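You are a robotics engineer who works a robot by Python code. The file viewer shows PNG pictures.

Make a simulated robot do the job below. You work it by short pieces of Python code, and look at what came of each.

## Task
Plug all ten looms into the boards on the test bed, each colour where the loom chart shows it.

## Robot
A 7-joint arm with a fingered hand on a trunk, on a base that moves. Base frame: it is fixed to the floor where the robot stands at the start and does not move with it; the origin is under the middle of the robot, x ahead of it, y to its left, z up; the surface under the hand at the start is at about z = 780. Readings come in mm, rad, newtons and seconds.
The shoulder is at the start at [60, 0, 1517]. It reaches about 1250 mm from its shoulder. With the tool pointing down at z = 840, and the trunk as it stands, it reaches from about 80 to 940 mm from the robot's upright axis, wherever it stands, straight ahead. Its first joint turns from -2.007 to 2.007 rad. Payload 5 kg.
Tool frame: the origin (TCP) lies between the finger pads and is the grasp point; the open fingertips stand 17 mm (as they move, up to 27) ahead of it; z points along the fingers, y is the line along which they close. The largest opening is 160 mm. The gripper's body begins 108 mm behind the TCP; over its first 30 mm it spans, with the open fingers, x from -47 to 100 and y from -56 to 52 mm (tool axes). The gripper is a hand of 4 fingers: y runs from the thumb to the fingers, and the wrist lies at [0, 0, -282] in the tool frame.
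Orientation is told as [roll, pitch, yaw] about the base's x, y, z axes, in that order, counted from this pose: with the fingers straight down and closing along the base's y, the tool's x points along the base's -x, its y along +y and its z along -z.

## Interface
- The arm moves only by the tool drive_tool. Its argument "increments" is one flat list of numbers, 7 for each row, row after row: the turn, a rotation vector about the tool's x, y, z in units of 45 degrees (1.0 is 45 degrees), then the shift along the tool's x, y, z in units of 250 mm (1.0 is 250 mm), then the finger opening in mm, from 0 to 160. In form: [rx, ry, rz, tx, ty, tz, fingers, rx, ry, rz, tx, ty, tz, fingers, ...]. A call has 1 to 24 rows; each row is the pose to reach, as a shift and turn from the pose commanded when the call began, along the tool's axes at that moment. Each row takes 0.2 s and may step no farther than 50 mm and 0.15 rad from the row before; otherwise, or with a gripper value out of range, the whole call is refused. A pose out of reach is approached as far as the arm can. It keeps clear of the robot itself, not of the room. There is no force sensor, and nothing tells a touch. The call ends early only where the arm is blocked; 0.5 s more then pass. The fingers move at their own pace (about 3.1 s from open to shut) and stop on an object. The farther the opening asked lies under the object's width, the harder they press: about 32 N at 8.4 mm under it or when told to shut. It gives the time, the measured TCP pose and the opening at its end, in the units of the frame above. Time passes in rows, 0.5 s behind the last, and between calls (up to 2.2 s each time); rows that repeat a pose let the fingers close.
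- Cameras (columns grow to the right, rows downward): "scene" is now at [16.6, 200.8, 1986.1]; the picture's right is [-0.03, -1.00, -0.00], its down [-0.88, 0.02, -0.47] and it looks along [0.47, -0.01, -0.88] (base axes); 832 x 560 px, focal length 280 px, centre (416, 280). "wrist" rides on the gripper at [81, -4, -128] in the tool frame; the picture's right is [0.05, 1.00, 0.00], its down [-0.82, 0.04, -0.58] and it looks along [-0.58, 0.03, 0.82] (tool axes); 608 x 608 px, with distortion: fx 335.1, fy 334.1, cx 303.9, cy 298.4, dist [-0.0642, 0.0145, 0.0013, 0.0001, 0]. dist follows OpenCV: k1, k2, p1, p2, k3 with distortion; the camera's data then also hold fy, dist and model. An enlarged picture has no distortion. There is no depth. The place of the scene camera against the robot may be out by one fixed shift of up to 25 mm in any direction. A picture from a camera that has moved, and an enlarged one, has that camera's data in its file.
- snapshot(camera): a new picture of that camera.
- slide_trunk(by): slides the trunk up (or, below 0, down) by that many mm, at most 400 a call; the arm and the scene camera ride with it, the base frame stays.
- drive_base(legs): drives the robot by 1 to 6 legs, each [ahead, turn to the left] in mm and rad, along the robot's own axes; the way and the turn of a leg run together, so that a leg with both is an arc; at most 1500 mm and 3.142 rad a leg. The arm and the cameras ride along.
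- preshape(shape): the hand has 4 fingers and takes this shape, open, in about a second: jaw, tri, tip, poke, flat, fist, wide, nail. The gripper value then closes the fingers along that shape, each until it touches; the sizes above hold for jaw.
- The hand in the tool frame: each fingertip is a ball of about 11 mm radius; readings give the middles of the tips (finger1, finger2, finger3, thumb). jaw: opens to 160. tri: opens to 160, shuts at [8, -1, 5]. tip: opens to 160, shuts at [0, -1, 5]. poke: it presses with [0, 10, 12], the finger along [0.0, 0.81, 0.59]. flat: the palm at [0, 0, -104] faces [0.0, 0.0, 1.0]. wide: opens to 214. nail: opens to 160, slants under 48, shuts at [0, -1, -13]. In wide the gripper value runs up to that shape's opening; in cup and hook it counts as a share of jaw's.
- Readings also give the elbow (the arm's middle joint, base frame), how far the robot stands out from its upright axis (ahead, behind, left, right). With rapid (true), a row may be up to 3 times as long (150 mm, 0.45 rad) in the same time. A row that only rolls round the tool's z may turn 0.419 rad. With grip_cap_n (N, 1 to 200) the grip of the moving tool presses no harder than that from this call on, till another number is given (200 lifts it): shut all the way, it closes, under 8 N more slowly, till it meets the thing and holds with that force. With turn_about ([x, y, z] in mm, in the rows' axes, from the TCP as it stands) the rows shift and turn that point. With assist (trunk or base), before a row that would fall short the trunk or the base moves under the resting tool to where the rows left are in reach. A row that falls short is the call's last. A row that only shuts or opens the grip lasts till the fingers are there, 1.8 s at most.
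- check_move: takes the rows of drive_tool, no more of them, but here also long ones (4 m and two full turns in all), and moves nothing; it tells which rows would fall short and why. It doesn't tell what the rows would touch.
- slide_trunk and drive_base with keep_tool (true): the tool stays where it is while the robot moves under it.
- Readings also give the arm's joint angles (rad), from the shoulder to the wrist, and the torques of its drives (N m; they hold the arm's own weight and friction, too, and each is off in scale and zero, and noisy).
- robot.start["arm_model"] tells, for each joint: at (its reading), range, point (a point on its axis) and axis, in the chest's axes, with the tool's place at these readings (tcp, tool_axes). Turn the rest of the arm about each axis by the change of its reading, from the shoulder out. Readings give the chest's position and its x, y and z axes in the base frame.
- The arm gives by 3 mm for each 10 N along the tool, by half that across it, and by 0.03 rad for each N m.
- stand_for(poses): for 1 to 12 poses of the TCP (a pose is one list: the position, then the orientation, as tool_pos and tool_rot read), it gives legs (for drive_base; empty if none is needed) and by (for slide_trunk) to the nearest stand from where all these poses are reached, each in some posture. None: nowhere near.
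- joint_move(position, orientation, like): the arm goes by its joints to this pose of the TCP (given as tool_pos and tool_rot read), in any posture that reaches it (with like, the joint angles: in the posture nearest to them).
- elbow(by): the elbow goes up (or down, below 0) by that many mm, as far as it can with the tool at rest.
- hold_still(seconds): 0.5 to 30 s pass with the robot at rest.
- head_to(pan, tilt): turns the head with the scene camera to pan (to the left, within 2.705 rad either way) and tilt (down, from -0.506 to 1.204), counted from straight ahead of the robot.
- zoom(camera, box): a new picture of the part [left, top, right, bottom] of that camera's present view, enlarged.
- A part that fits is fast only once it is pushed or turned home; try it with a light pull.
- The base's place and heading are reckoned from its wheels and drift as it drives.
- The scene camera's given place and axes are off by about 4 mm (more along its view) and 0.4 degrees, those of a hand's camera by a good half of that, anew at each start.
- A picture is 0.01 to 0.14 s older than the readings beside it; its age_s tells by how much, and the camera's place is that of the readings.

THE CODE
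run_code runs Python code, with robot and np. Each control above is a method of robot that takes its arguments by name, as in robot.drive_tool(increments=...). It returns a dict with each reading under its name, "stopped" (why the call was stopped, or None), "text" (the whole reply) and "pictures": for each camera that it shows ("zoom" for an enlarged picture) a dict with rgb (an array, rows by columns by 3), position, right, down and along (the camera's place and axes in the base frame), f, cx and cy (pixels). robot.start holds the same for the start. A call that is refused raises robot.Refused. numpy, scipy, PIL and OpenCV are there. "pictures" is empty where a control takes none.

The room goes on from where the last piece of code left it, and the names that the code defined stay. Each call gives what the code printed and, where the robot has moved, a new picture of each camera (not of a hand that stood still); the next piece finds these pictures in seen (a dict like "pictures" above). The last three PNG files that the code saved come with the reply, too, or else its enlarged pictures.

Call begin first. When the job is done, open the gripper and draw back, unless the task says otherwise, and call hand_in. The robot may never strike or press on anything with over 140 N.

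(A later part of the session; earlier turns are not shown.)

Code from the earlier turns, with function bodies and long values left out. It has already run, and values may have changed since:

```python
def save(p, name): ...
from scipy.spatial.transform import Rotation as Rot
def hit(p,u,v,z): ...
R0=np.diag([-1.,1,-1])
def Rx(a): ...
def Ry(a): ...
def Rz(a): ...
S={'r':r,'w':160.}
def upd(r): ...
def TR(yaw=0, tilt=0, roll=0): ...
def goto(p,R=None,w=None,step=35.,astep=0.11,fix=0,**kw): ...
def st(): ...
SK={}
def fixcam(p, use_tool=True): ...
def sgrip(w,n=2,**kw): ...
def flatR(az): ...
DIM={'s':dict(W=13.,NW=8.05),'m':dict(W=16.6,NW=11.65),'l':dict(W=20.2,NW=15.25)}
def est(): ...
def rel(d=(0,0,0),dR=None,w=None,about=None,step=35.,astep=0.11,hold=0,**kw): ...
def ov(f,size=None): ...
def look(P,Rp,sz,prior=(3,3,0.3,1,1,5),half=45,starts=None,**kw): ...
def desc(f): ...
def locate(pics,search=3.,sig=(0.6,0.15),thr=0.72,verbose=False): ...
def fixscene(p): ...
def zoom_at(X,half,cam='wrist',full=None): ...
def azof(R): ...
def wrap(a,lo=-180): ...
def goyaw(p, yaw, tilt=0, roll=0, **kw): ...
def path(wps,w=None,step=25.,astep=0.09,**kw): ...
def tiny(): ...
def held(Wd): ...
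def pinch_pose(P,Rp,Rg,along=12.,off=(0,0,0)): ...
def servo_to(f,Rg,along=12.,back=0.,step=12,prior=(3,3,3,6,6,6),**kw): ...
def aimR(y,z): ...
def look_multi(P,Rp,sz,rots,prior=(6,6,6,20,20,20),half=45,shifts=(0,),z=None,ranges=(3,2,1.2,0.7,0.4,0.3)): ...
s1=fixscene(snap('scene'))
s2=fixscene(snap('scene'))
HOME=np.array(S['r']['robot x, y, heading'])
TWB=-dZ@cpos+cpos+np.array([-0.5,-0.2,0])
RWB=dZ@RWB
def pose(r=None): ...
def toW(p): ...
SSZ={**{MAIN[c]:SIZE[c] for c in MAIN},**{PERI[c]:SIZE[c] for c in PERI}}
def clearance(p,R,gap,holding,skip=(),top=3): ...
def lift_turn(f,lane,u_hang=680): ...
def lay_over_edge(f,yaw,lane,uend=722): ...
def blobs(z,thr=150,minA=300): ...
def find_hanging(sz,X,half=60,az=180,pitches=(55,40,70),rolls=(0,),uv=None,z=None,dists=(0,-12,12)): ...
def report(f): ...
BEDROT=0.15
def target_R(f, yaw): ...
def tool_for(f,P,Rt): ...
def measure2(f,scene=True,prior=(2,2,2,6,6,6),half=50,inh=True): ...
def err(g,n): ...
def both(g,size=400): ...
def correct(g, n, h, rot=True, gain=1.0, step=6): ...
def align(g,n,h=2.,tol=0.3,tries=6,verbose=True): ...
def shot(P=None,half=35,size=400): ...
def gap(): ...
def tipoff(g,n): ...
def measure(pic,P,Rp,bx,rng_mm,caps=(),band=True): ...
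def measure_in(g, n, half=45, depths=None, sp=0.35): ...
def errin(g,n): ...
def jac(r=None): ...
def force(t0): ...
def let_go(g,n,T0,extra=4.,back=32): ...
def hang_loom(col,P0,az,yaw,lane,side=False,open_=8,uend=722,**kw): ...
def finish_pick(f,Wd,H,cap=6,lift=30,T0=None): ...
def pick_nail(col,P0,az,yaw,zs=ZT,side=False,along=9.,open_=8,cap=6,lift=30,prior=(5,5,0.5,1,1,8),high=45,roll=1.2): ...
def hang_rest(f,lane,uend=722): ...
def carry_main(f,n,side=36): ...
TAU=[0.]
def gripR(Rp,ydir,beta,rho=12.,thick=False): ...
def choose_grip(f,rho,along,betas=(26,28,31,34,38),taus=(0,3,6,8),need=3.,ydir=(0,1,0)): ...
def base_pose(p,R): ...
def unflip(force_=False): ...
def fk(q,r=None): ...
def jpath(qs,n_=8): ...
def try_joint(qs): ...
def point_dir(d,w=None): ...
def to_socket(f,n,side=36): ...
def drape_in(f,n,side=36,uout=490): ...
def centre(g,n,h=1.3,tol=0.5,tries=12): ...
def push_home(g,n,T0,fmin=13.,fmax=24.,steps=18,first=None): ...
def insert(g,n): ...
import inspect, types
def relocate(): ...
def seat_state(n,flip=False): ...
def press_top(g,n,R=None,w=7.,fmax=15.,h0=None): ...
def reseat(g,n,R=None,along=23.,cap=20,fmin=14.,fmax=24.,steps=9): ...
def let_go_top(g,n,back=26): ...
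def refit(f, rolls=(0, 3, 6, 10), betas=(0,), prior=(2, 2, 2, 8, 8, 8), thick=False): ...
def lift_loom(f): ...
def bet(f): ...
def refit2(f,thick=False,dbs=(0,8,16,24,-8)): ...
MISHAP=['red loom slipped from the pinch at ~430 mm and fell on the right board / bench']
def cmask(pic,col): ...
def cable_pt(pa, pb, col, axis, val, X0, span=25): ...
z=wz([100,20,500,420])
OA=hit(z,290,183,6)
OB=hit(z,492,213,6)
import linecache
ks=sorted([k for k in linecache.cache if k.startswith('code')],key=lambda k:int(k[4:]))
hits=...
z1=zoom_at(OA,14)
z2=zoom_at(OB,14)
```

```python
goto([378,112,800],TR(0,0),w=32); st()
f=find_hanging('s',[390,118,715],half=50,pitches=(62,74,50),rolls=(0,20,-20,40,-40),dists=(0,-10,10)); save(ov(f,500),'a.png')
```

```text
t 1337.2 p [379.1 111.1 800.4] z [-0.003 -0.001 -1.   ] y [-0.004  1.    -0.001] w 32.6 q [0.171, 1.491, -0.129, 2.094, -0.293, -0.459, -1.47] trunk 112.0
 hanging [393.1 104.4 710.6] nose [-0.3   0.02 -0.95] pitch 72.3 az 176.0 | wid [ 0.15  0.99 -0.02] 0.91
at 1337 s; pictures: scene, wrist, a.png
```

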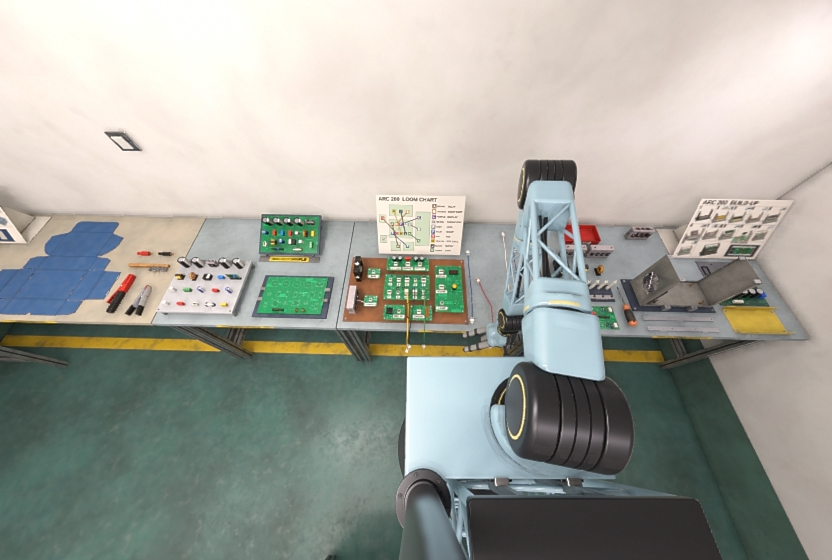

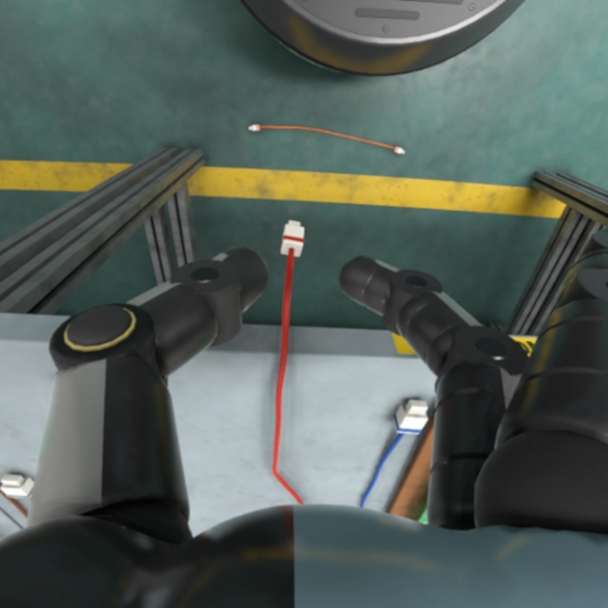

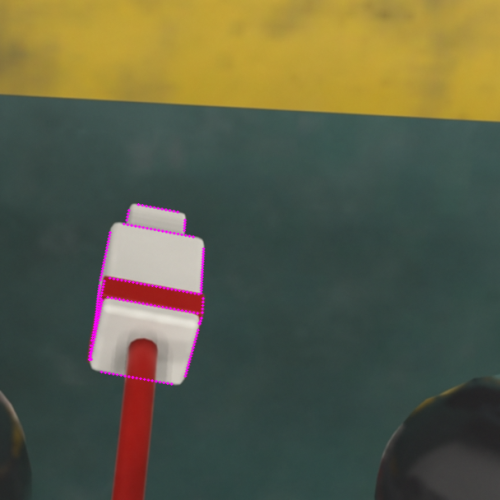

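```python
def grab2(f,beta,rho=8.,along=13.,ydir=(0,1,0),open_=10,under=7.,cap=35,thick=False,minclear=2.,dx=0.):
    sz=f['sz']; Wd=12. if thick else DIM[sz]['W']; S['w']=Wd+open_
    Rg=gripR(f['R'],ydir,beta,rho,thick); c=clearance(pinch_pose(f['P'],f['R'],Rg,along),Rg,Wd+open_+22,False); print(' clear',c[:2])
    if c[0][0]<minclear: raise RuntimeError('no room')
    for back,stp in ((45,20),(22,12),(0,10)):
        Rg=gripR(f['R'],ydir,beta,rho,thick); f=servo_to(f,Rg,along,back,stp,prior=(4,4,4,6,6,6))
        if f['q']<0.7: save(ov(f,400),'a.png'); raise RuntimeError('lost the plug, back %d'%back)
    Rg=gripR(f['R'],ydir,beta,rho,thick); e=pinch_pose(f['P'],f['R'],Rg,along)-f['tp']
    if np.linalg.norm(e)>0.9: f=servo_to(f,Rg,along,0,8)
    print(' before',desc(f))
    sgrip(Wd-under if under<Wd else 0,5,grip_cap_n=cap); f['Wd']=Wd; f['Pt'][1]=0.5*f['Pt'][1]; f=refit2(f,thick,dbs=(0,5)); report(f); print(' beta',bet(f),'gap',gap(),S['r']['fingertips']); return f
beta=choose_grip(f,8,13.0,betas=(38,41),taus=(0,4,8,12))
f=grab2(f,beta,rho=8,along=13.,under=7); upd(robot.hold_still(seconds=1.5)); print(gap(),S['r']['fingertips'],S['r']['grip_width']); save(ov(f,400),'a.png')
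```

```text
beta 38 tau 8 clear 3.4
 clear [(6.6, 'bench', 'outer-30'), (27.8, 'beam', 'outer-30')]
 before Pt [ 7.76 -3.51 14.14] nose_t [ 0.608 -0.143  0.781] wid_t [-0.022  0.98   0.196] q 0.98
 in hand Pt [ 7.23 -2.07 14.68] nose_t [ 0.602 -0.086  0.794] wid_t [-0.013  0.993  0.117] q 0.94 | finger in plug [  0.8  14.3 -12.7] thumb [ -0.6 -16.5 -11.6]
 beta 37.1 gap 30.8 [[29.8, 96.7, 4.1], [-0.2, 13.3, 6.2], [-30.0, 99.3, 3.3], [0.0, -17.5, 3.0]]
30.8 [[30.0, 94.6, 4.3], [-0.2, 13.3, 6.2], [-30.3, 97.9, 3.8], [0.0, -17.5, 3.0]] 10.2
at 1345 s; pictures: scene, wrist, a.png
```

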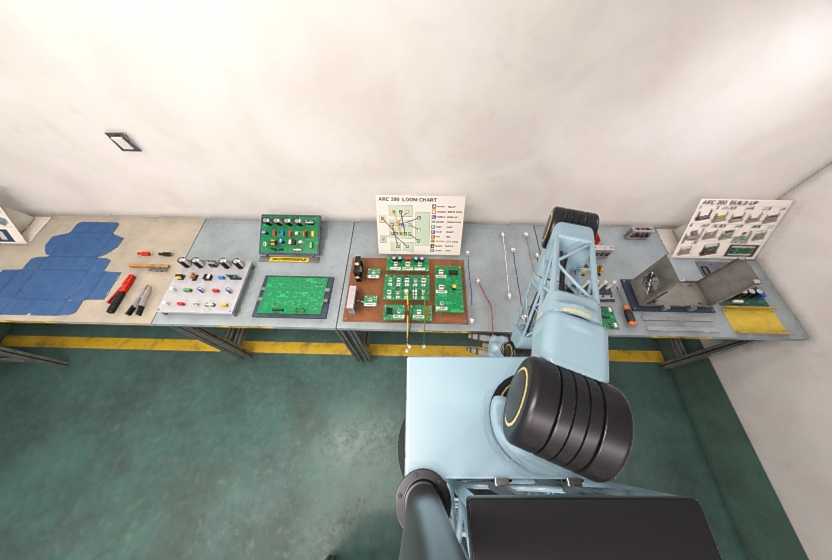

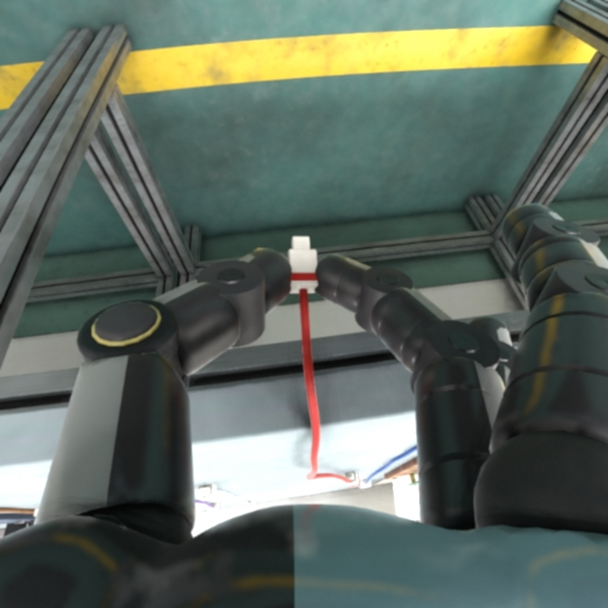

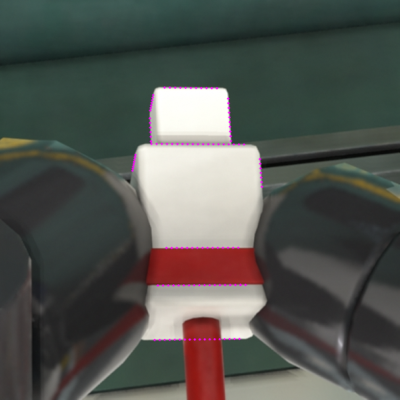

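```python
sgrip(0,3,grip_cap_n=30); f=refit2(f,dbs=(0,5)); report(f); print(bet(f),gap()); ims=[ov(f,300)]
p,R=pose(); v0=p[1]
for wp in ([(p+[-12,4,0],None),([375,v0,820],TR(0,-5)),([470,v0,950],TR(0,15))],[([600,v0,1120],None)],[([610,v0,1180],TR(-45,15))]):
    path(wp,step=22); f=refit2(f,dbs=(0,5,10)); report(f); print(bet(f),gap()); ims.append(ov(f,300))
save(np.hstack(ims),'a.png'); st()
```

```text
in hand Pt [ 7.18 -1.74 14.46] nose_t [ 0.602 -0.088  0.794] wid_t [-0.013  0.993  0.12 ] q 1.00 | finger in plug [  0.6  13.4 -12.5] thumb [ -0.6 -15.4 -11.4]
37.2 28.8
 in hand Pt [ 7.   -1.25 14.97] nose_t [ 0.611 -0.06   0.789] wid_t [0.033 0.998 0.051] q 0.91 | finger in plug [  0.2  13.2 -12.3] thumb [  1.2 -15.6 -12.1]
37.8 28.8
 in hand Pt [ 7.01 -1.27 15.02] nose_t [ 0.618 -0.061  0.784] wid_t [0.034 0.998 0.05 ] q 0.91 | finger in plug [  0.2  13.2 -12.4] thumb [  1.3 -15.6 -12.2]
38.2 28.8
 in hand Pt [ 7.28 -1.35 14.6 ] nose_t [ 0.618 -0.061  0.783] wid_t [0.028 0.998 0.055] q 0.87 | finger in plug [ -0.1  13.3 -12.3] thumb [  0.7 -15.5 -12. ]
38.3 28.8
t 1356.9 p [ 610.2  102.8 1180.8] z [-0.178  0.189 -0.966] y [0.708 0.707 0.008] w 9.8 q [0.382, 0.78, 0.108, 1.88, 0.091, 0.712, -1.133] trunk 120.0
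at 1359 s; pictures: scene, wrist, a.png
```

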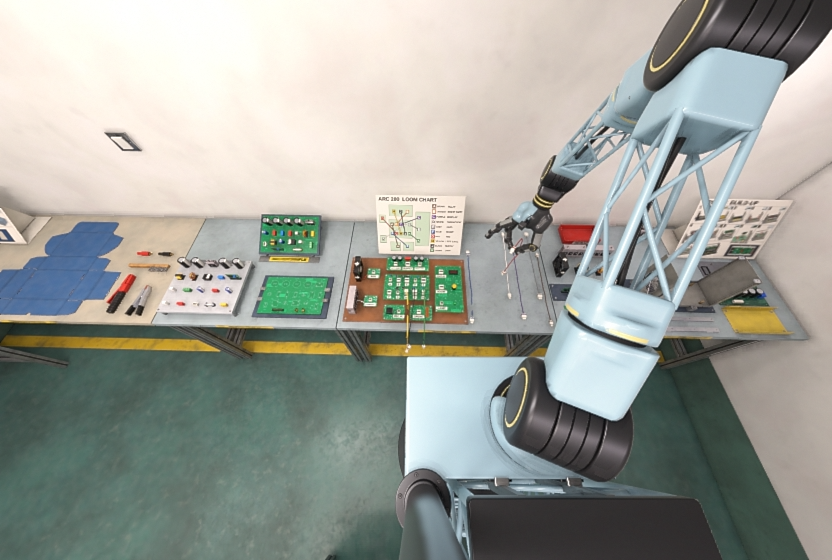

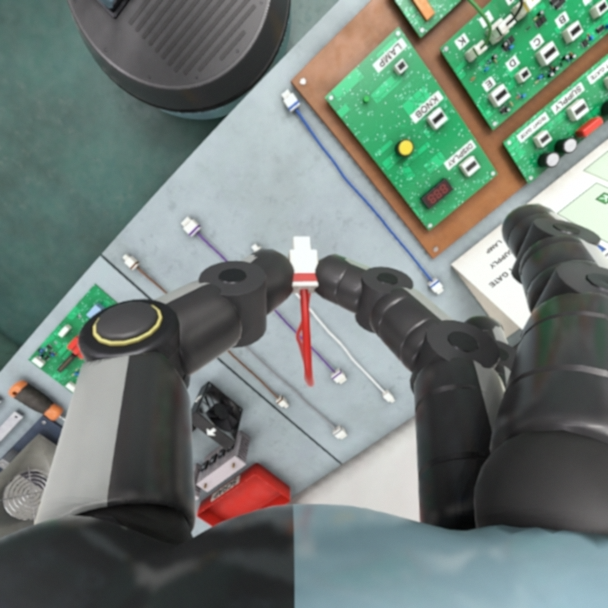

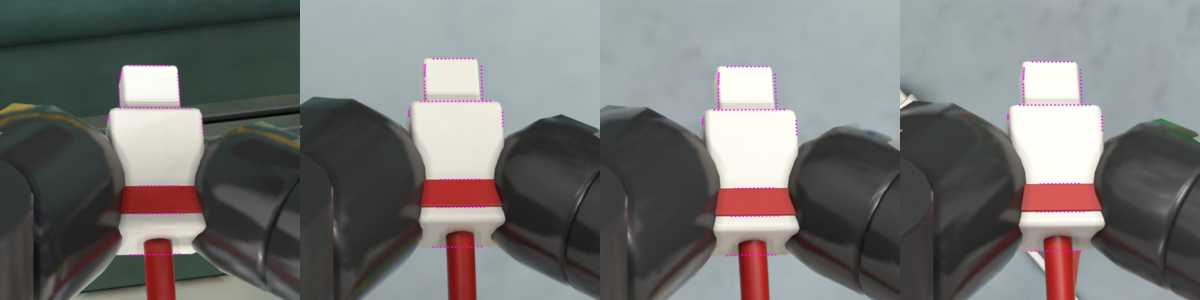

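```python
goto([590,220,1195],TR(-100,8),astep=0.11); goto([560,380,1190],TR(-150,0),astep=0.11); held(11)
f=refit2(f,dbs=(0,5,10)); report(f); print(bet(f),gap())
if bet(f)>50: raise RuntimeError('pivot')
n='G'; X=SK[n]; Rt,Rp=target_R(f,-180); Rlean=Ry(-20)@Rt
goto([490,X[1]+48,1130],Rlean,astep=0.11); goto([482,X[1]+48,1050],Rlean,step=18); upd(robot.hold_still(seconds=0.6))
goto([497,X[1]+48,925],Rlean,step=16); goto(tool_for(f,X+[0,36,52],Rt),Rt,step=14,astep=0.06); goto(tool_for(f,X+[0,4,34],Rt),Rt,step=10,fix=1); held(11)
g=measure2(f,'fit'); print(err(g,n),bet(g)); report(g); save(both(g,500),'a.png'); st()
Rt,Rp=target_R(g,-180)
for lean in (0,3,5):
    R_=Rx(-lean)@Rt; print(lean,R_[:,1].round(2),clearance(X+[0,0,3.5]-R_@g['Pt'],R_,gap(),True,skip=('sG',),top=3))
```

```text
in hand Pt [ 7.48 -1.49 14.18] nose_t [ 0.62  -0.092  0.779] wid_t [-0.01   0.992  0.125] q 1.00 | finger in plug [  0.5  13.1 -12.5] thumb [ -0.8 -15.7 -11.3]
38.5 28.8
tip off [ 1.14  3.86 25.83] lean(u,v) -0.0 0.3 yaw -0.4 q 1.00 loc (127, np.float64(0.12)) 38.3
 in hand Pt [ 7.63 -1.55 14.1 ] nose_t [ 0.616 -0.104  0.781] wid_t [-0.012  0.99   0.141] q 1.00 | finger in plug [  0.4  13.1 -12.7] thumb [ -1.2 -15.7 -11.2]
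t 1377.8 p [617.4 539.5 862.7] z [-0.611 -0.135 -0.78 ] y [ 0.093 -0.991  0.099] w 9.8 q [-0.604, 1.749, -0.476, 0.731, 0.675, 1.447, 1.7] trunk 120.0
0 [ 0.1  -0.99  0.1 ] [(-1.4, 'parts2', 'outer+30'), (-0.5, 'pH', 'finger'), (7.3, 'main', 'outer+30')]
3 [ 0.1  -0.98  0.16] [(1.1, 'pH', 'finger'), (3.4, 'parts2', 'outer+30'), (9.1, 'sF', 'thumb')]
5 [ 0.1  -0.98  0.19] [(2.2, 'pH', 'finger'), (6.7, 'parts2', 'outer+30'), (8.3, 'sF', 'thumb')]
at 1378 s; pictures: scene, wrist, a.png
```

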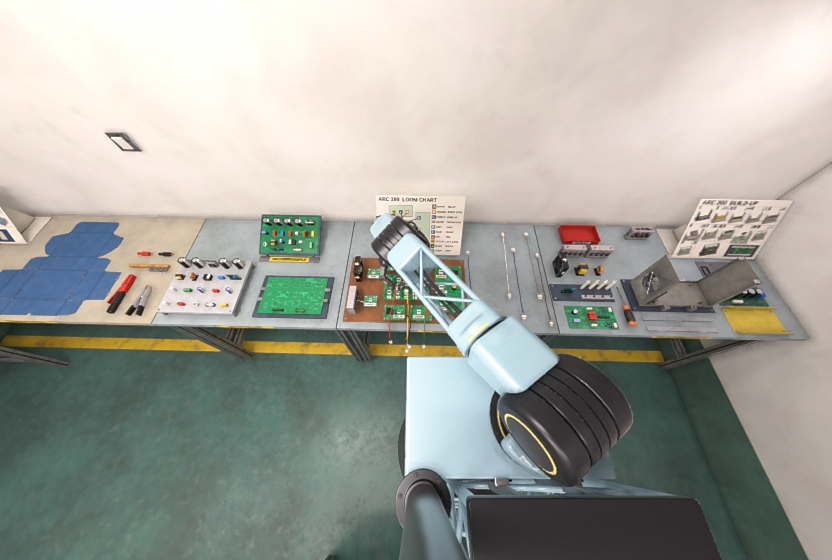

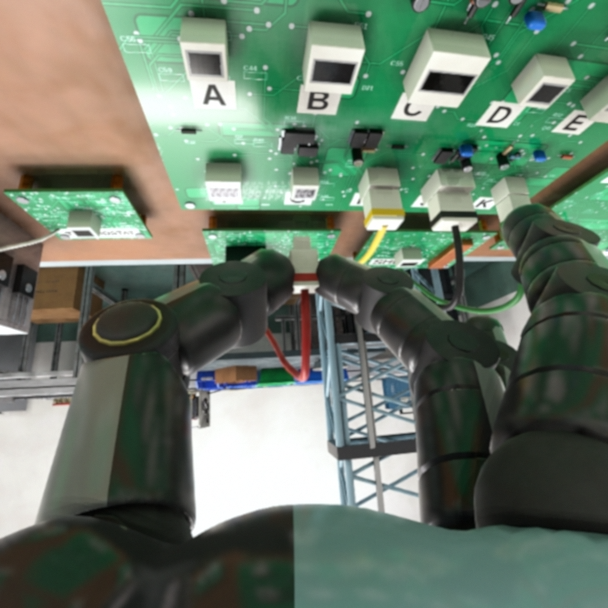

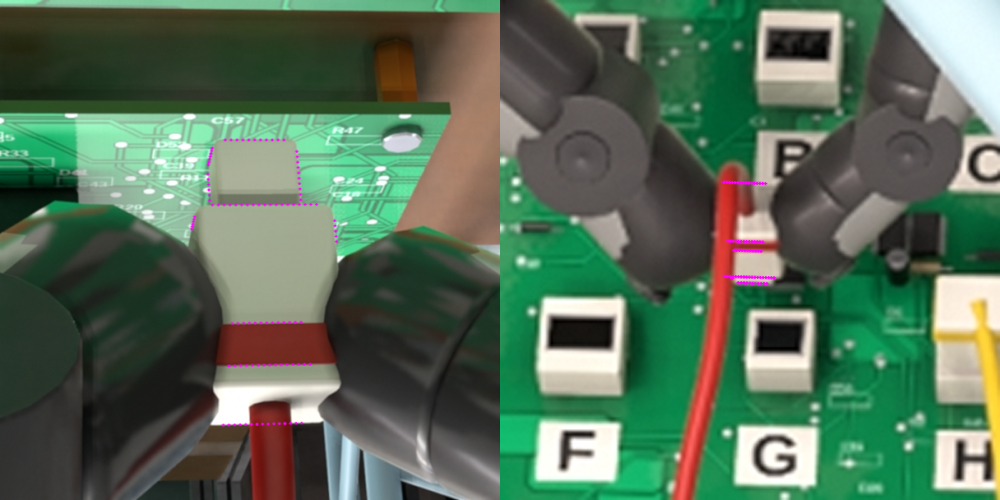

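```python
LEAN=[np.eye(3)]
def correct(g,n,h,rot=True,gain=1.,step=6):
    tip=g['P']+g['R'][:,2]*8; d=(SK[n]+[0,0,h]-tip); d[:2]*=gain
    if rot:
        Rp=Rz(BEDROT)@R0; Rp=Rp if Rp[:,1]@g['R'][:,1]>0 else Rz(180)@Rp; dR=LEAN[0]@Rp@g['R'].T
        if Rot.from_matrix(dR).magnitude()>np.radians(1.0): return rel(d,dR,about=g['Pt']+g['Rt'][:,2]*8,step=step,astep=0.05)
    return rel(d,step=step)
def centre(g,n,h=1.5,tol=0.5,tries=12,scene=False):
    for i in range(tries):
        d=tipoff(g,n)
        if np.abs(d[:2]).max()<tol and -0.9<d[2]-h<0.7: print('  ',err(g,n)); return g
        if d[2]<0.2: rel([0,0,1.5],step=3)
        else: correct(g,n,max(h,d[2]-(5 if d[2]<12 else d[2]-8)) if np.abs(d[:2]).max()>1.2 or d[2]>12 else h,rot=d[2]>4,gain=0.75 if np.abs(d[:2]).max()>1 else 0.55)
        g=measure2(g,scene)
        if g['q']<0.6: save(ov(g,400),'a.png'); raise RuntimeError('poor fit')
    print('  ',err(g,n)); raise RuntimeError('not centred')
def push_home(g,n,T0,fmin=13.,fmax=24.,steps=18,first=None,hstop=None):
    a0=LEAN[0]@np.array([0,0,-1.])
    for k in range(steps):
        F=force(T0); a=g['R'][:,2]-a0
        dxy=np.clip(a[:2]*19*np.array([0.6,0.3])+0.05*F[:2],-0.8,0.8) if first is None or k>0 else first
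        dz=2.2 if F[2]<11 else 1.6
        if hstop is not None and 'h' in g: dz=min(dz,max(1.0,g['h']-hstop+0.3))
        rel([dxy[0],dxy[1],-dz],step=3); g=measure_in(g,n); F=force(T0); c=clearance(g['tp'],g['tR'],gap(),True,skip=('s'+n,'p'+n),top=1)[0]
        print('   h %.2f lean %.1f %.1f q %.2f Pt %s gap %.1f F %s'%(g['h'],np.degrees(g['R'][0,2]),np.degrees(g['R'][1,2]),g['q'],g['Pt'].round(1),gap(),F.round(1)),c)
        if g['h']<-0.1 and F[2]>fmin: return g,True
        if hstop is not None and g['h']<hstop+0.4: return g,'part'
        if F[2]>fmax or g['q']<0.55 or np.degrees(np.arccos(-g['R'][2,2]))>9.5 or (g['h']>7 and F[2]>13): return g,False
    return g,False
def insert(g,n,scene=False,hstop=None):
    g=centre(g,n,scene=scene); T0=S['r']['joint torques']; d=tipoff(g,n)
    g,ok=push_home(g,n,T0,first=-0.6*d[:2],hstop=hstop); g['T0']=T0; return g,ok
upd(robot.slide_trunk(by=-70,keep_tool=True)); LEAN[0]=Rx(-3.5)
g=measure2(g,'fit'); print(err(g,n)); g,ok=insert(g,n,scene='fit',hstop=2.8); print(ok); save(ov(g,500),'a.png')
```

```text
tip off [ 1.13  3.66 26.21] lean(u,v) 0.1 0.1 yaw 0.1 q 0.98 loc (121, np.float64(0.13))
   tip off [0.24 0.35 1.27] lean(u,v) 0.0 -3.6 yaw 0.6 q 0.98 loc (78, np.float64(0.15))
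   h 7.89 lean -0.7 -3.2 q 0.92 Pt [ 7.4 -1.7 14.2] gap 28.9 F [-0.3  1.   0.9] (4.6, 'pH', 'finger')
   h 6.28 lean -0.6 -3.4 q 0.98 Pt [ 7.3 -1.6 14.2] gap 29.4 F [-0.4  0.9  2. ] (3.3, 'pH', 'finger')
   h 5.03 lean 0.3 -3.7 q 0.99 Pt [ 7.5 -1.4 13.9] gap 29.4 F [0.2 0.4 5. ] (2.2, 'pH', 'finger')
   h 3.88 lean -0.3 -3.5 q 0.99 Pt [ 7.2 -1.3 13.9] gap 29.4 F [0.5 1.  8.2] (1.3, 'pH', 'finger')
   h 3.63 lean -2.0 -4.0 q 0.97 Pt [ 6.8 -1.2 14.3] gap 28.6 F [-0.8 -0.6  7.9] (1.7, 'pH', 'finger')
   h 1.82 lean -0.5 -3.5 q 1.00 Pt [ 7.2 -1.3 13.9] gap 29.5 F [0.4 0.9 6.9] (-0.1, 'pH', 'finger')
part
at 1389 s; pictures: scene, wrist, a.png
```

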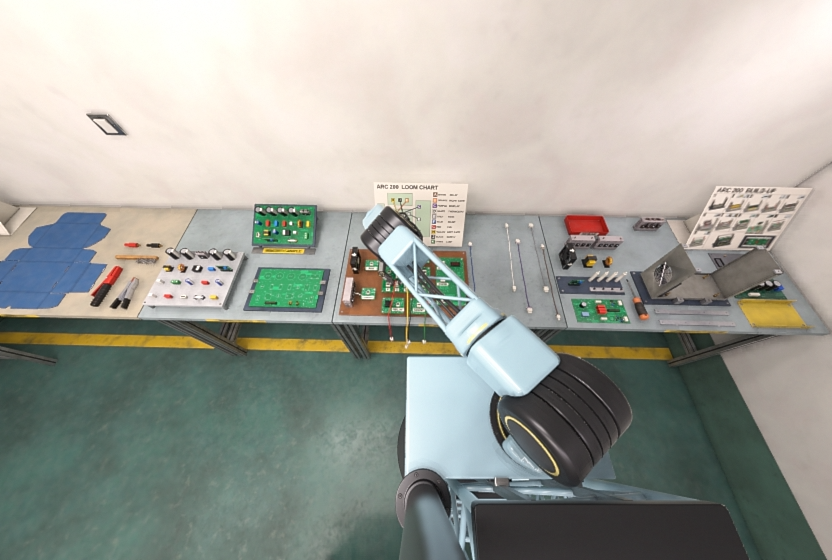

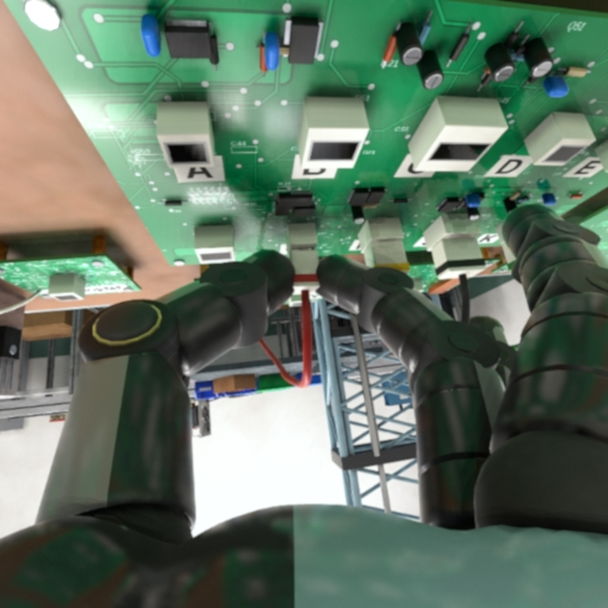

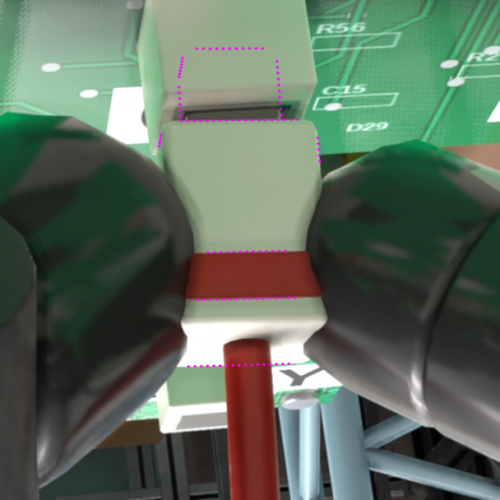

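```python
def release_part(g,n,nb=1):
    Wd=DIM[SSZ[n]]['W']; R=pose()[1]
    rel(np.array([0,0,1.8])-R[:,1]*0.8*nb,w=Wd+1.5,step=3,hold=3); print('   open',gap())
    rel([0,0,13],step=4); sgrip(Wd+6,2); rel(-R[:,2]*12,step=8)
    return seat_state(n)
LEAN[0]=np.eye(3)
g=release_part(g,n); gh=seat_state('H'); save(np.hstack([ov(g,400),ov(gh,400)]),'a.png')
```

```text
open 38.5
   G h 1.70 lean -0.5 -3.3 q 0.98
   H h -0.37 lean 0.3 0.1 q 0.98
at 1393 s; pictures: scene, wrist, a.png
```

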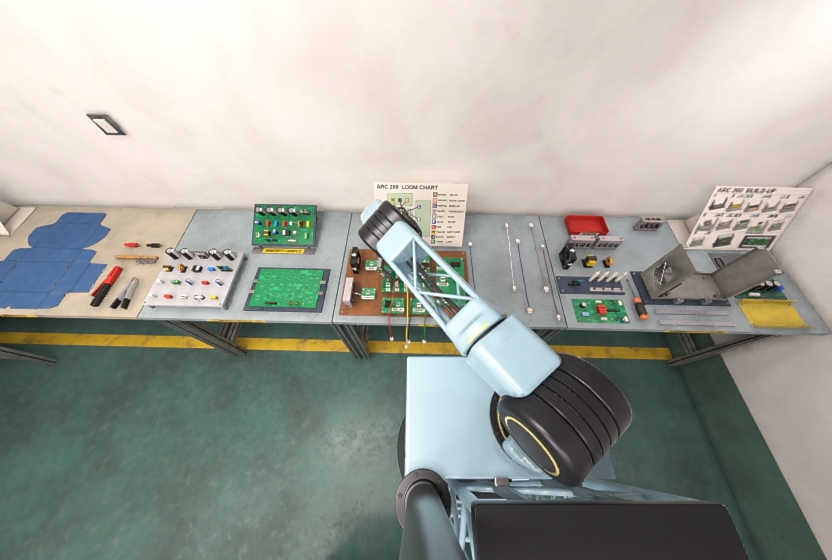

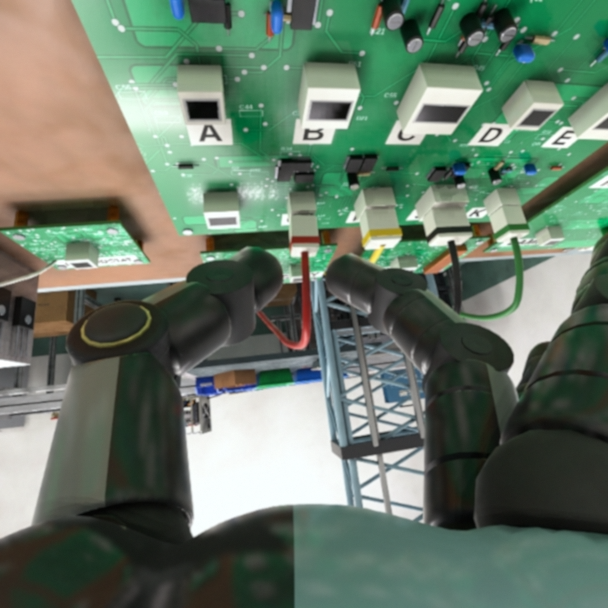

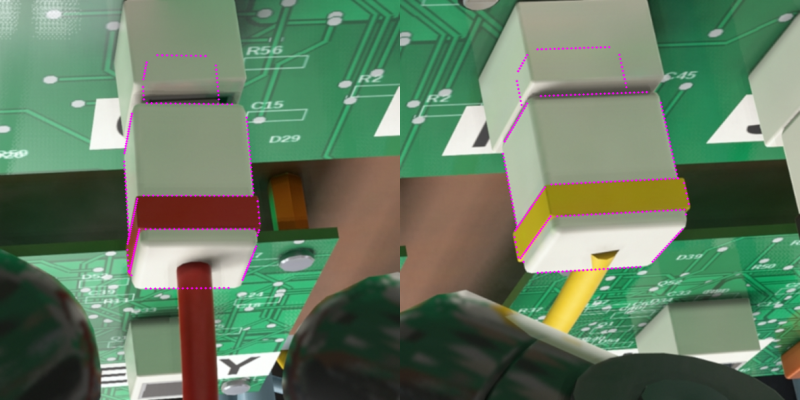

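```python
g,ok=reseat(g,n,R=TR(-180+BEDROT,-24,3)); print(ok)
if ok is True: g=let_go_top(g,n); gh=seat_state('H'); gj=seat_state('J')
save(ov(g,400),'a.png')
```

```text
open gap 34.7 [-0.7  0.3  0.7]
   closed 28.5 [-1.1  0.2  1.3] h 1.66 q 0.99
   h 1.52 lean -0.4 -3.3 q 0.99 Pt [ 9.2 -0.7 25.8] gap 28.5 F [-0.7  0.   5.7] (6.4, 'pH', 'finger')
   h 0.41 lean -0.0 -2.5 q 0.98 Pt [ 9.4 -0.9 25.4] gap 28.5 F [-0.8  0.5  7.8] (5.0, 'pH', 'finger')
   h 0.02 lean -1.1 -0.5 q 1.00 Pt [ 9.2 -1.3 24.5] gap 29.8 F [-0.3  0.5 11.2] (3.5, 'pH', 'finger')
   h -0.27 lean -2.2 -0.6 q 1.00 Pt [ 8.5 -0.7 24.5] gap 28.8 F [-1.8 -0.3 14.3] (3.4, 'pH', 'finger')
True
   G h -0.33 lean -0.4 -1.1 q 0.95
   H h -0.23 lean 0.1 0.6 q 0.99
   J h -0.24 lean 0.2 -0.4 q 0.95
at 1412 s; pictures: scene, wrist, a.png
```

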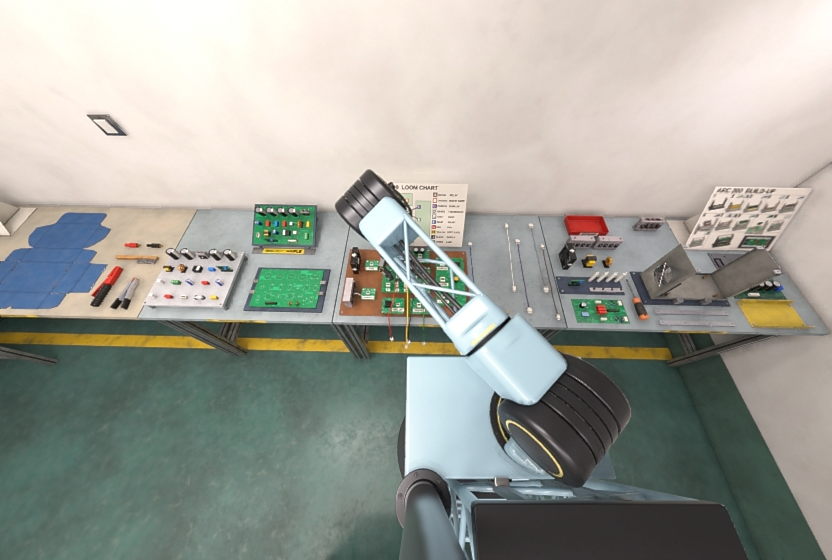

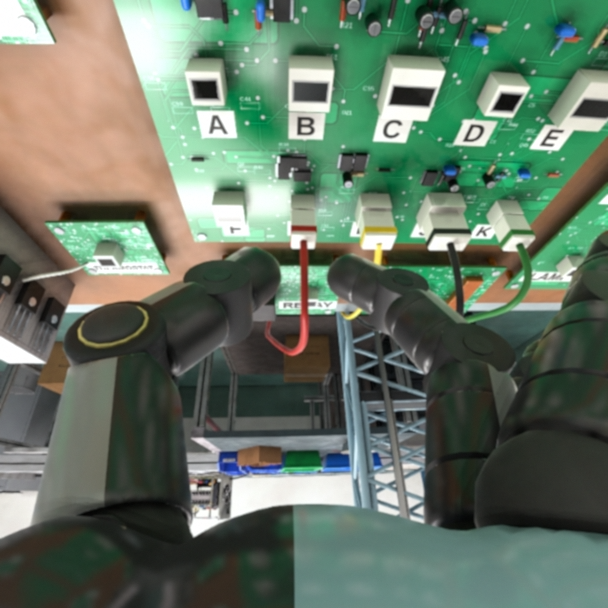

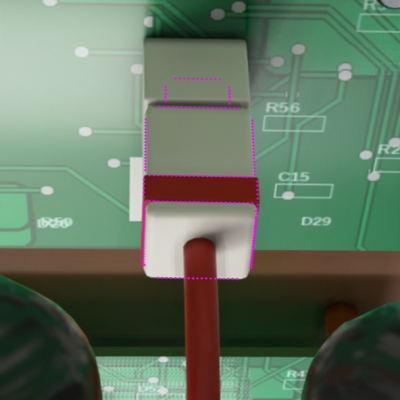

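```python
sgrip(30,2); rel([60,0,120]); goto([640,260,1020],TR(-180,0)); goto([500,190,880],TR(-180,0)); goto([496,190,830],TR(-180,0)); st()
fb=look(np.array([486,192.3,786.3]),flatR(174),'m',prior=(5,5,0.5,1,1,8)); print(fb['P'].round(1),azof(fb['R']),fb['q'])
if fb['q']<0.8: save(ov(fb,400),'a.png'); raise RuntimeError('fit')
Rg=TR(-180+wrap(azof(fb['R'])-180),0,0); c=fb['P']-fb['R'][:,2]*9; mid=np.array([0,-1.,5.])
rel(np.r_[c[:2],809]-Rg@mid-fb['tp'],Rg@fb['tR'].T,step=10); sgrip(6,4,grip_cap_n=8); T0=S['r']['joint torques']
p,R=est(); rel(np.r_[c[:2],804]-Rg@mid-p,step=4)
for k in range(5):
    rel([0,0,-1.2],step=3); F=force(T0); print(F.round(1),gap(),est()[0].round(1))
    if F[2]>2.5: break
save(zoom_at(c,60),'a.png')
```

```text
t 1420.8 p [499.3 188.6 833.5] z [-0.001 -0.    -1.   ] y [ 0.001 -1.     0.   ] w 29.3 q [0.335, 1.257, 0.232, 2.08, 0.873, -0.29, 0.48] trunk 185.0
[486.1 192.6 786.5] 173.96708637196207 0.9940119760479041
[-0.2 -0.4  1.3] 29.4 [495.9 190.1 809.2]
[-0.5 -0.1  1.2] 29.4 [496.4 189.7 806.8]
[ 0.3 -0.   0. ] 27.8 [495.8 189.9 806.3]
[-0.  -0.1  1.7] 27.8 [495.8 189.9 806. ]
[ 0.7 -0.3  4.6] 28.4 [495.1 190.1 805.5]
at 1426 s; pictures: scene, wrist, a.png
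```

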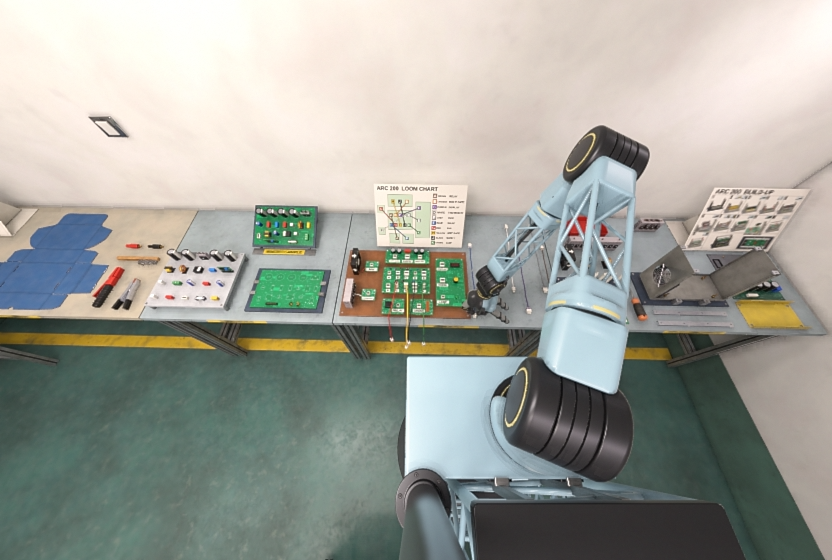

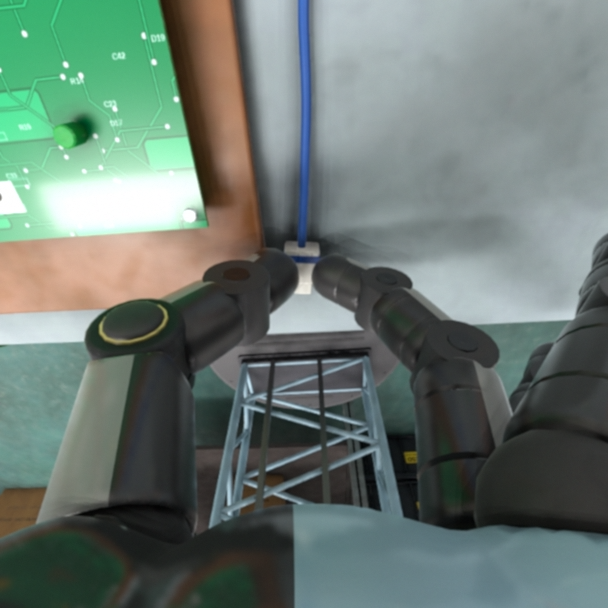

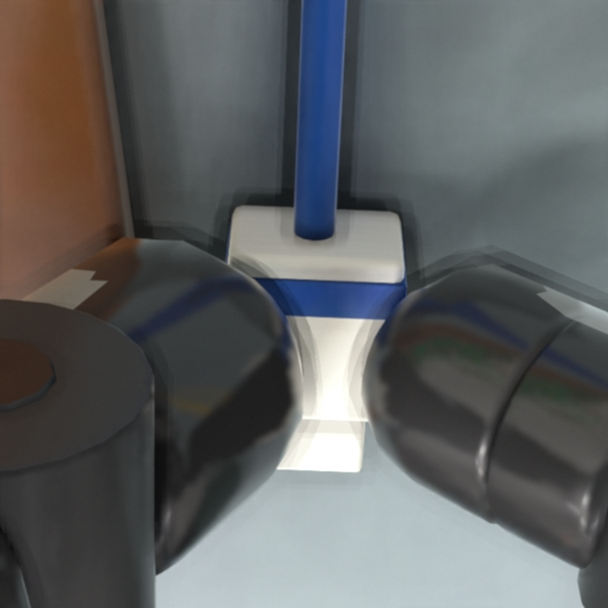

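```python
rel([4,-75,0.5],step=7); print(force(T0).round(1)); rel([0,0,30],step=10); sgrip(30,3)
fb=look_multi(np.array([490,118,786.3]),flatR(174),'m',[np.eye(3),Rz(10),Rz(-10),Rz(20)],prior=(6,6,0.5,1,1,12),shifts=(0,np.array([0,4.,0]),np.array([0,-4.,0]))); print(fb['P'].round(1),azof(fb['R']),fb['q']); save(ov(fb,400),'a.png')
```

```text
[-1.   2.5  4.8]
[490.8 115.2 786.6] -174.8136844678287 0.9107142857142857
at 1432 s; pictures: scene, wrist, a.png
```

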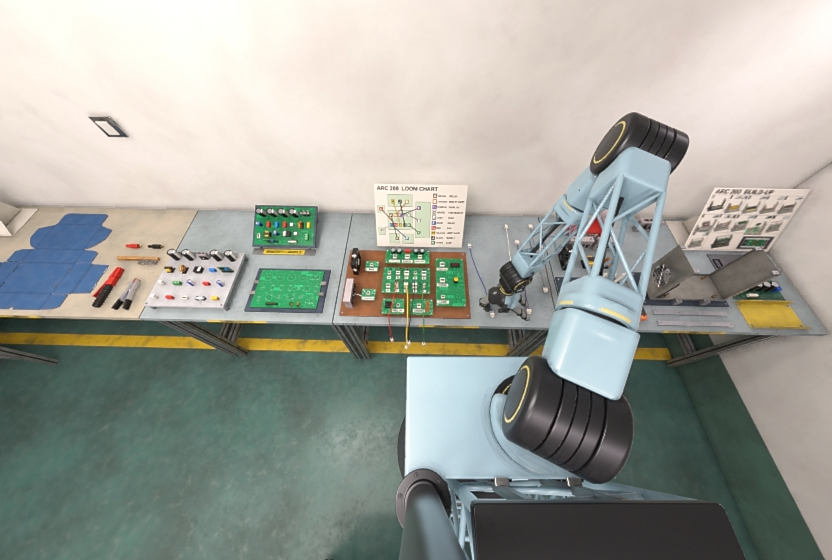

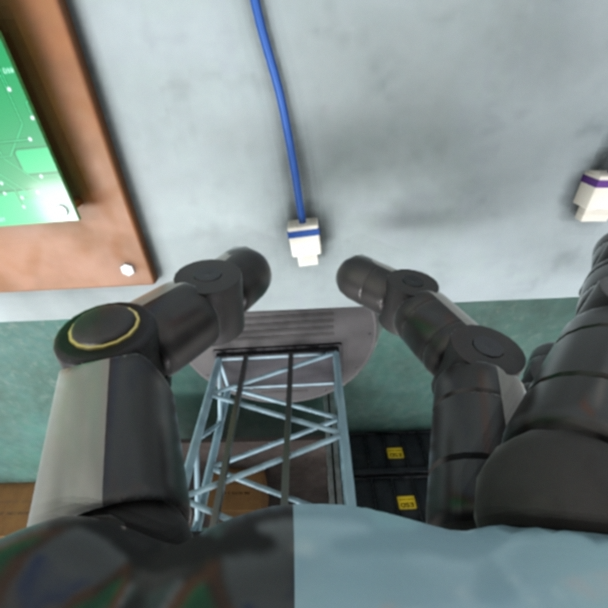

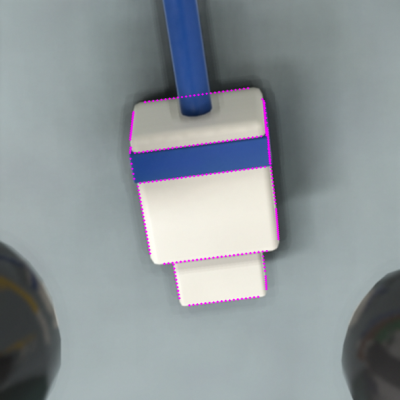

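```python
rel([0,0,60]); f=pick_nail('blue',[490.8,115.2],185.2,-174.8,open_=8,roll=1.5)
f,yaw=lift_turn(f,104); upd(robot.elbow(by=300)); st()
z=zoom_at([620,104,1000],80,'scene'); save(z,'a.png')
```

```text
found [491.  114.9 786.4] -175.1 1.0
 at grip Pt [-9.28 -1.32 -7.77] nose_t [-1.    -0.005 -0.007] wid_t [ 0.005 -1.    -0.023] q 0.99 [-0.6 -0.2  0.9]
 held 37.1 Pt [-9.21 -1.93 -8.58] nose_t [-1.     0.007 -0.024] wid_t [-0.007 -1.    -0.008] q 0.98
 turned 0 Pt [-9.34 -1.92 -9.36] nose_t [-0.996  0.015 -0.091] wid_t [-0.014 -1.    -0.009] q 0.98
t 1458.3 p [ 649.7  105.3 1205.1] z [ 0.  0. -1.] y [0.01 1.   0.  ] w 13.2 q [0.319, 0.592, 0.131, 1.946, -0.127, 0.611, -1.642] trunk 185.0
at 1458 s; pictures: scene, wrist, a.png
```

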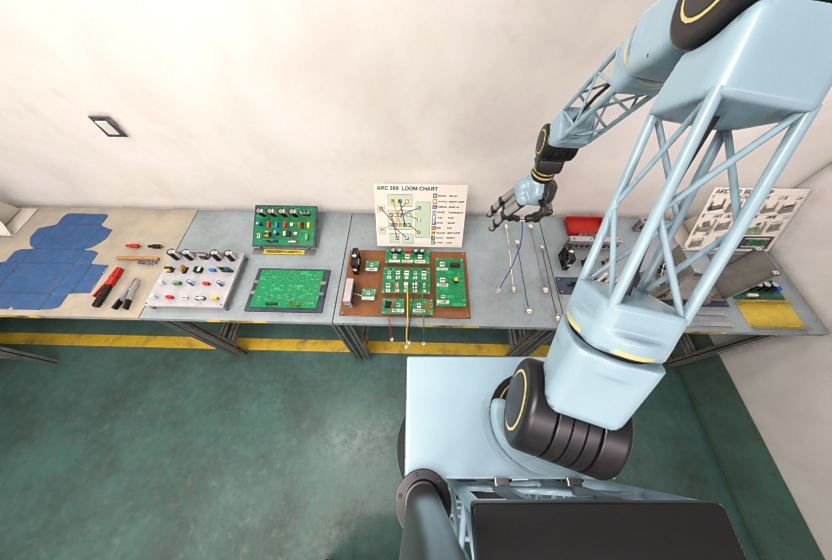

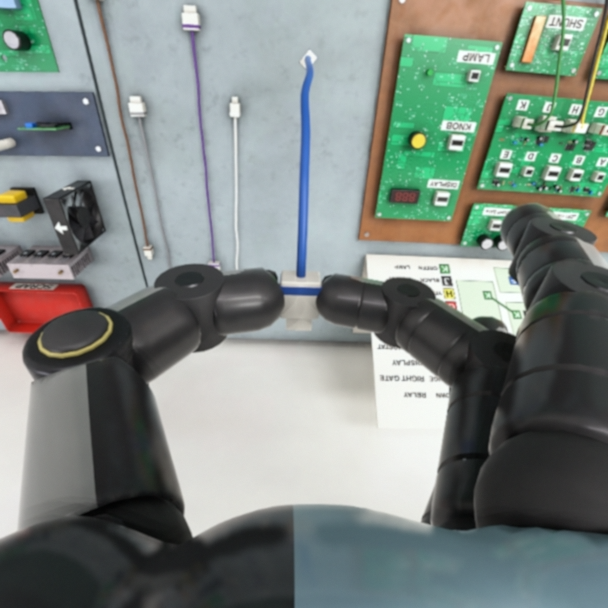

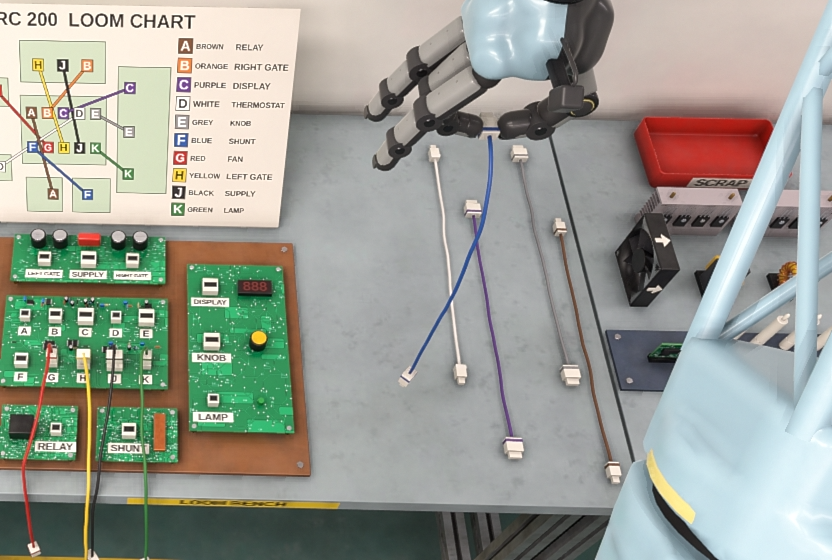

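```python
lane=104; lay_over_edge(f,yaw,lane,722); upd(robot.preshape(shape='tip')); upd(robot.elbow(by=300))
goyaw([430,lane,900],0,w=32); goto([385,lane,800],TR(0,0),w=32); st()
f=find_hanging('m',[382,lane,715],pitches=(55,88,70),rolls=(0,45,-45)); save(ov(f,500),'a.png')
```

```text
t 1481.8 p [383.4 105.5 802.4] z [-0.003  0.001 -1.   ] y [-0.001  1.     0.001] w 32.2 q [0.377, 1.335, 0.016, 2.211, 0.038, -0.405, -1.955] trunk 185.0
 hanging [386.  102.4 711.2] nose [-0.01 -0.   -1.  ] pitch 89.3 az -169.0 | wid [-0.94  0.34  0.01] 0.94
at 1482 s; pictures: scene, wrist, a.png
```

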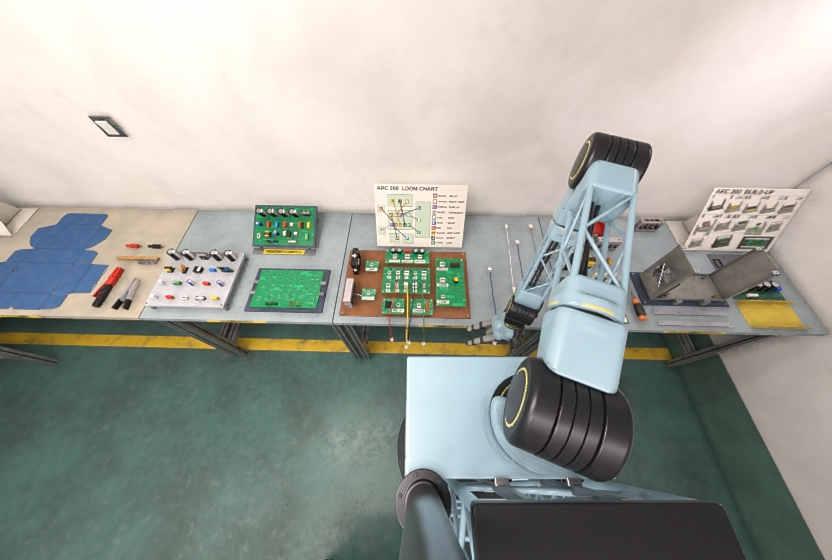

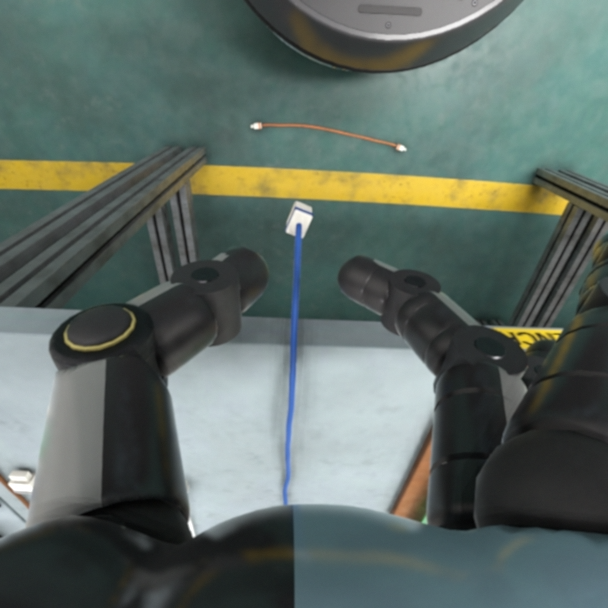

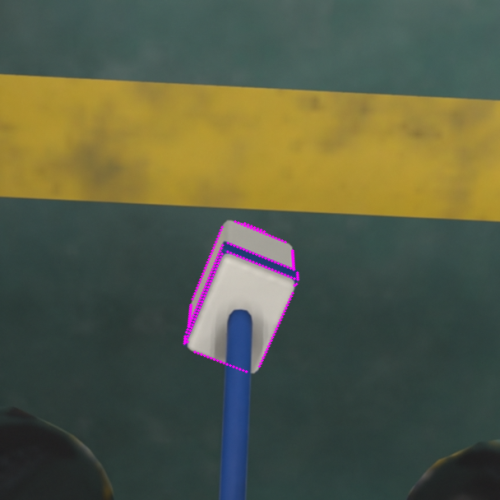

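```python
def choose2(f,rho,along,betas,taus,thick=False,need=3.,ydir=(0,1,0)):
    Wd=12. if thick else DIM[f['sz']]['W']
    for tau in taus:
        for beta in betas:
            TAU[0]=tau; Rg=gripR(f['R'],ydir,beta,rho,thick); p=pinch_pose(f['P'],f['R'],Rg,along)
            c=min(clearance(p,Rg,Wd+33,False,top=1)[0][0],clearance(p,Rg,Wd+17,True,top=1)[0][0])
            if c>=need: print(' beta',beta,'tau',tau,'clear',c,'y',Rg[:,1].round(2)); return beta
    raise RuntimeError('no grip found')
beta=choose2(f,6,12.5,(17,20),(0,4,8,12,16),thick=True)
f=grab2(f,beta,rho=6,along=12.5,open_=12,under=6,cap=16,thick=True); save(ov(f,400),'a.png')
```

```text
beta 17 tau 12 clear 6.1 y [0.13 0.99 0.1 ]
 clear [(6.1, 'bench', 'outer-30'), (25.4, 'beam', 'outer-30')]
 before Pt [ 2.7  -2.6  15.99] nose_t [ 0.29  -0.097  0.952] wid_t [ 0.94   0.217 -0.264] q 0.97
 in hand Pt [ 3.28 -0.94 14.3 ] nose_t [ 0.272 -0.084  0.959] wid_t [ 0.96   0.088 -0.264] q 1.00 | finger in plug [-13.7   0.4 -10.3] thumb [15.7 -1.7 -9.6]
 beta 15.8 gap 29.5 [[30.4, 97.9, 3.8], [0.5, 13.6, 5.2], [-30.0, 101.5, 2.1], [0.6, -15.9, 2.6]]
at 1489 s; pictures: scene, wrist, a.png
```

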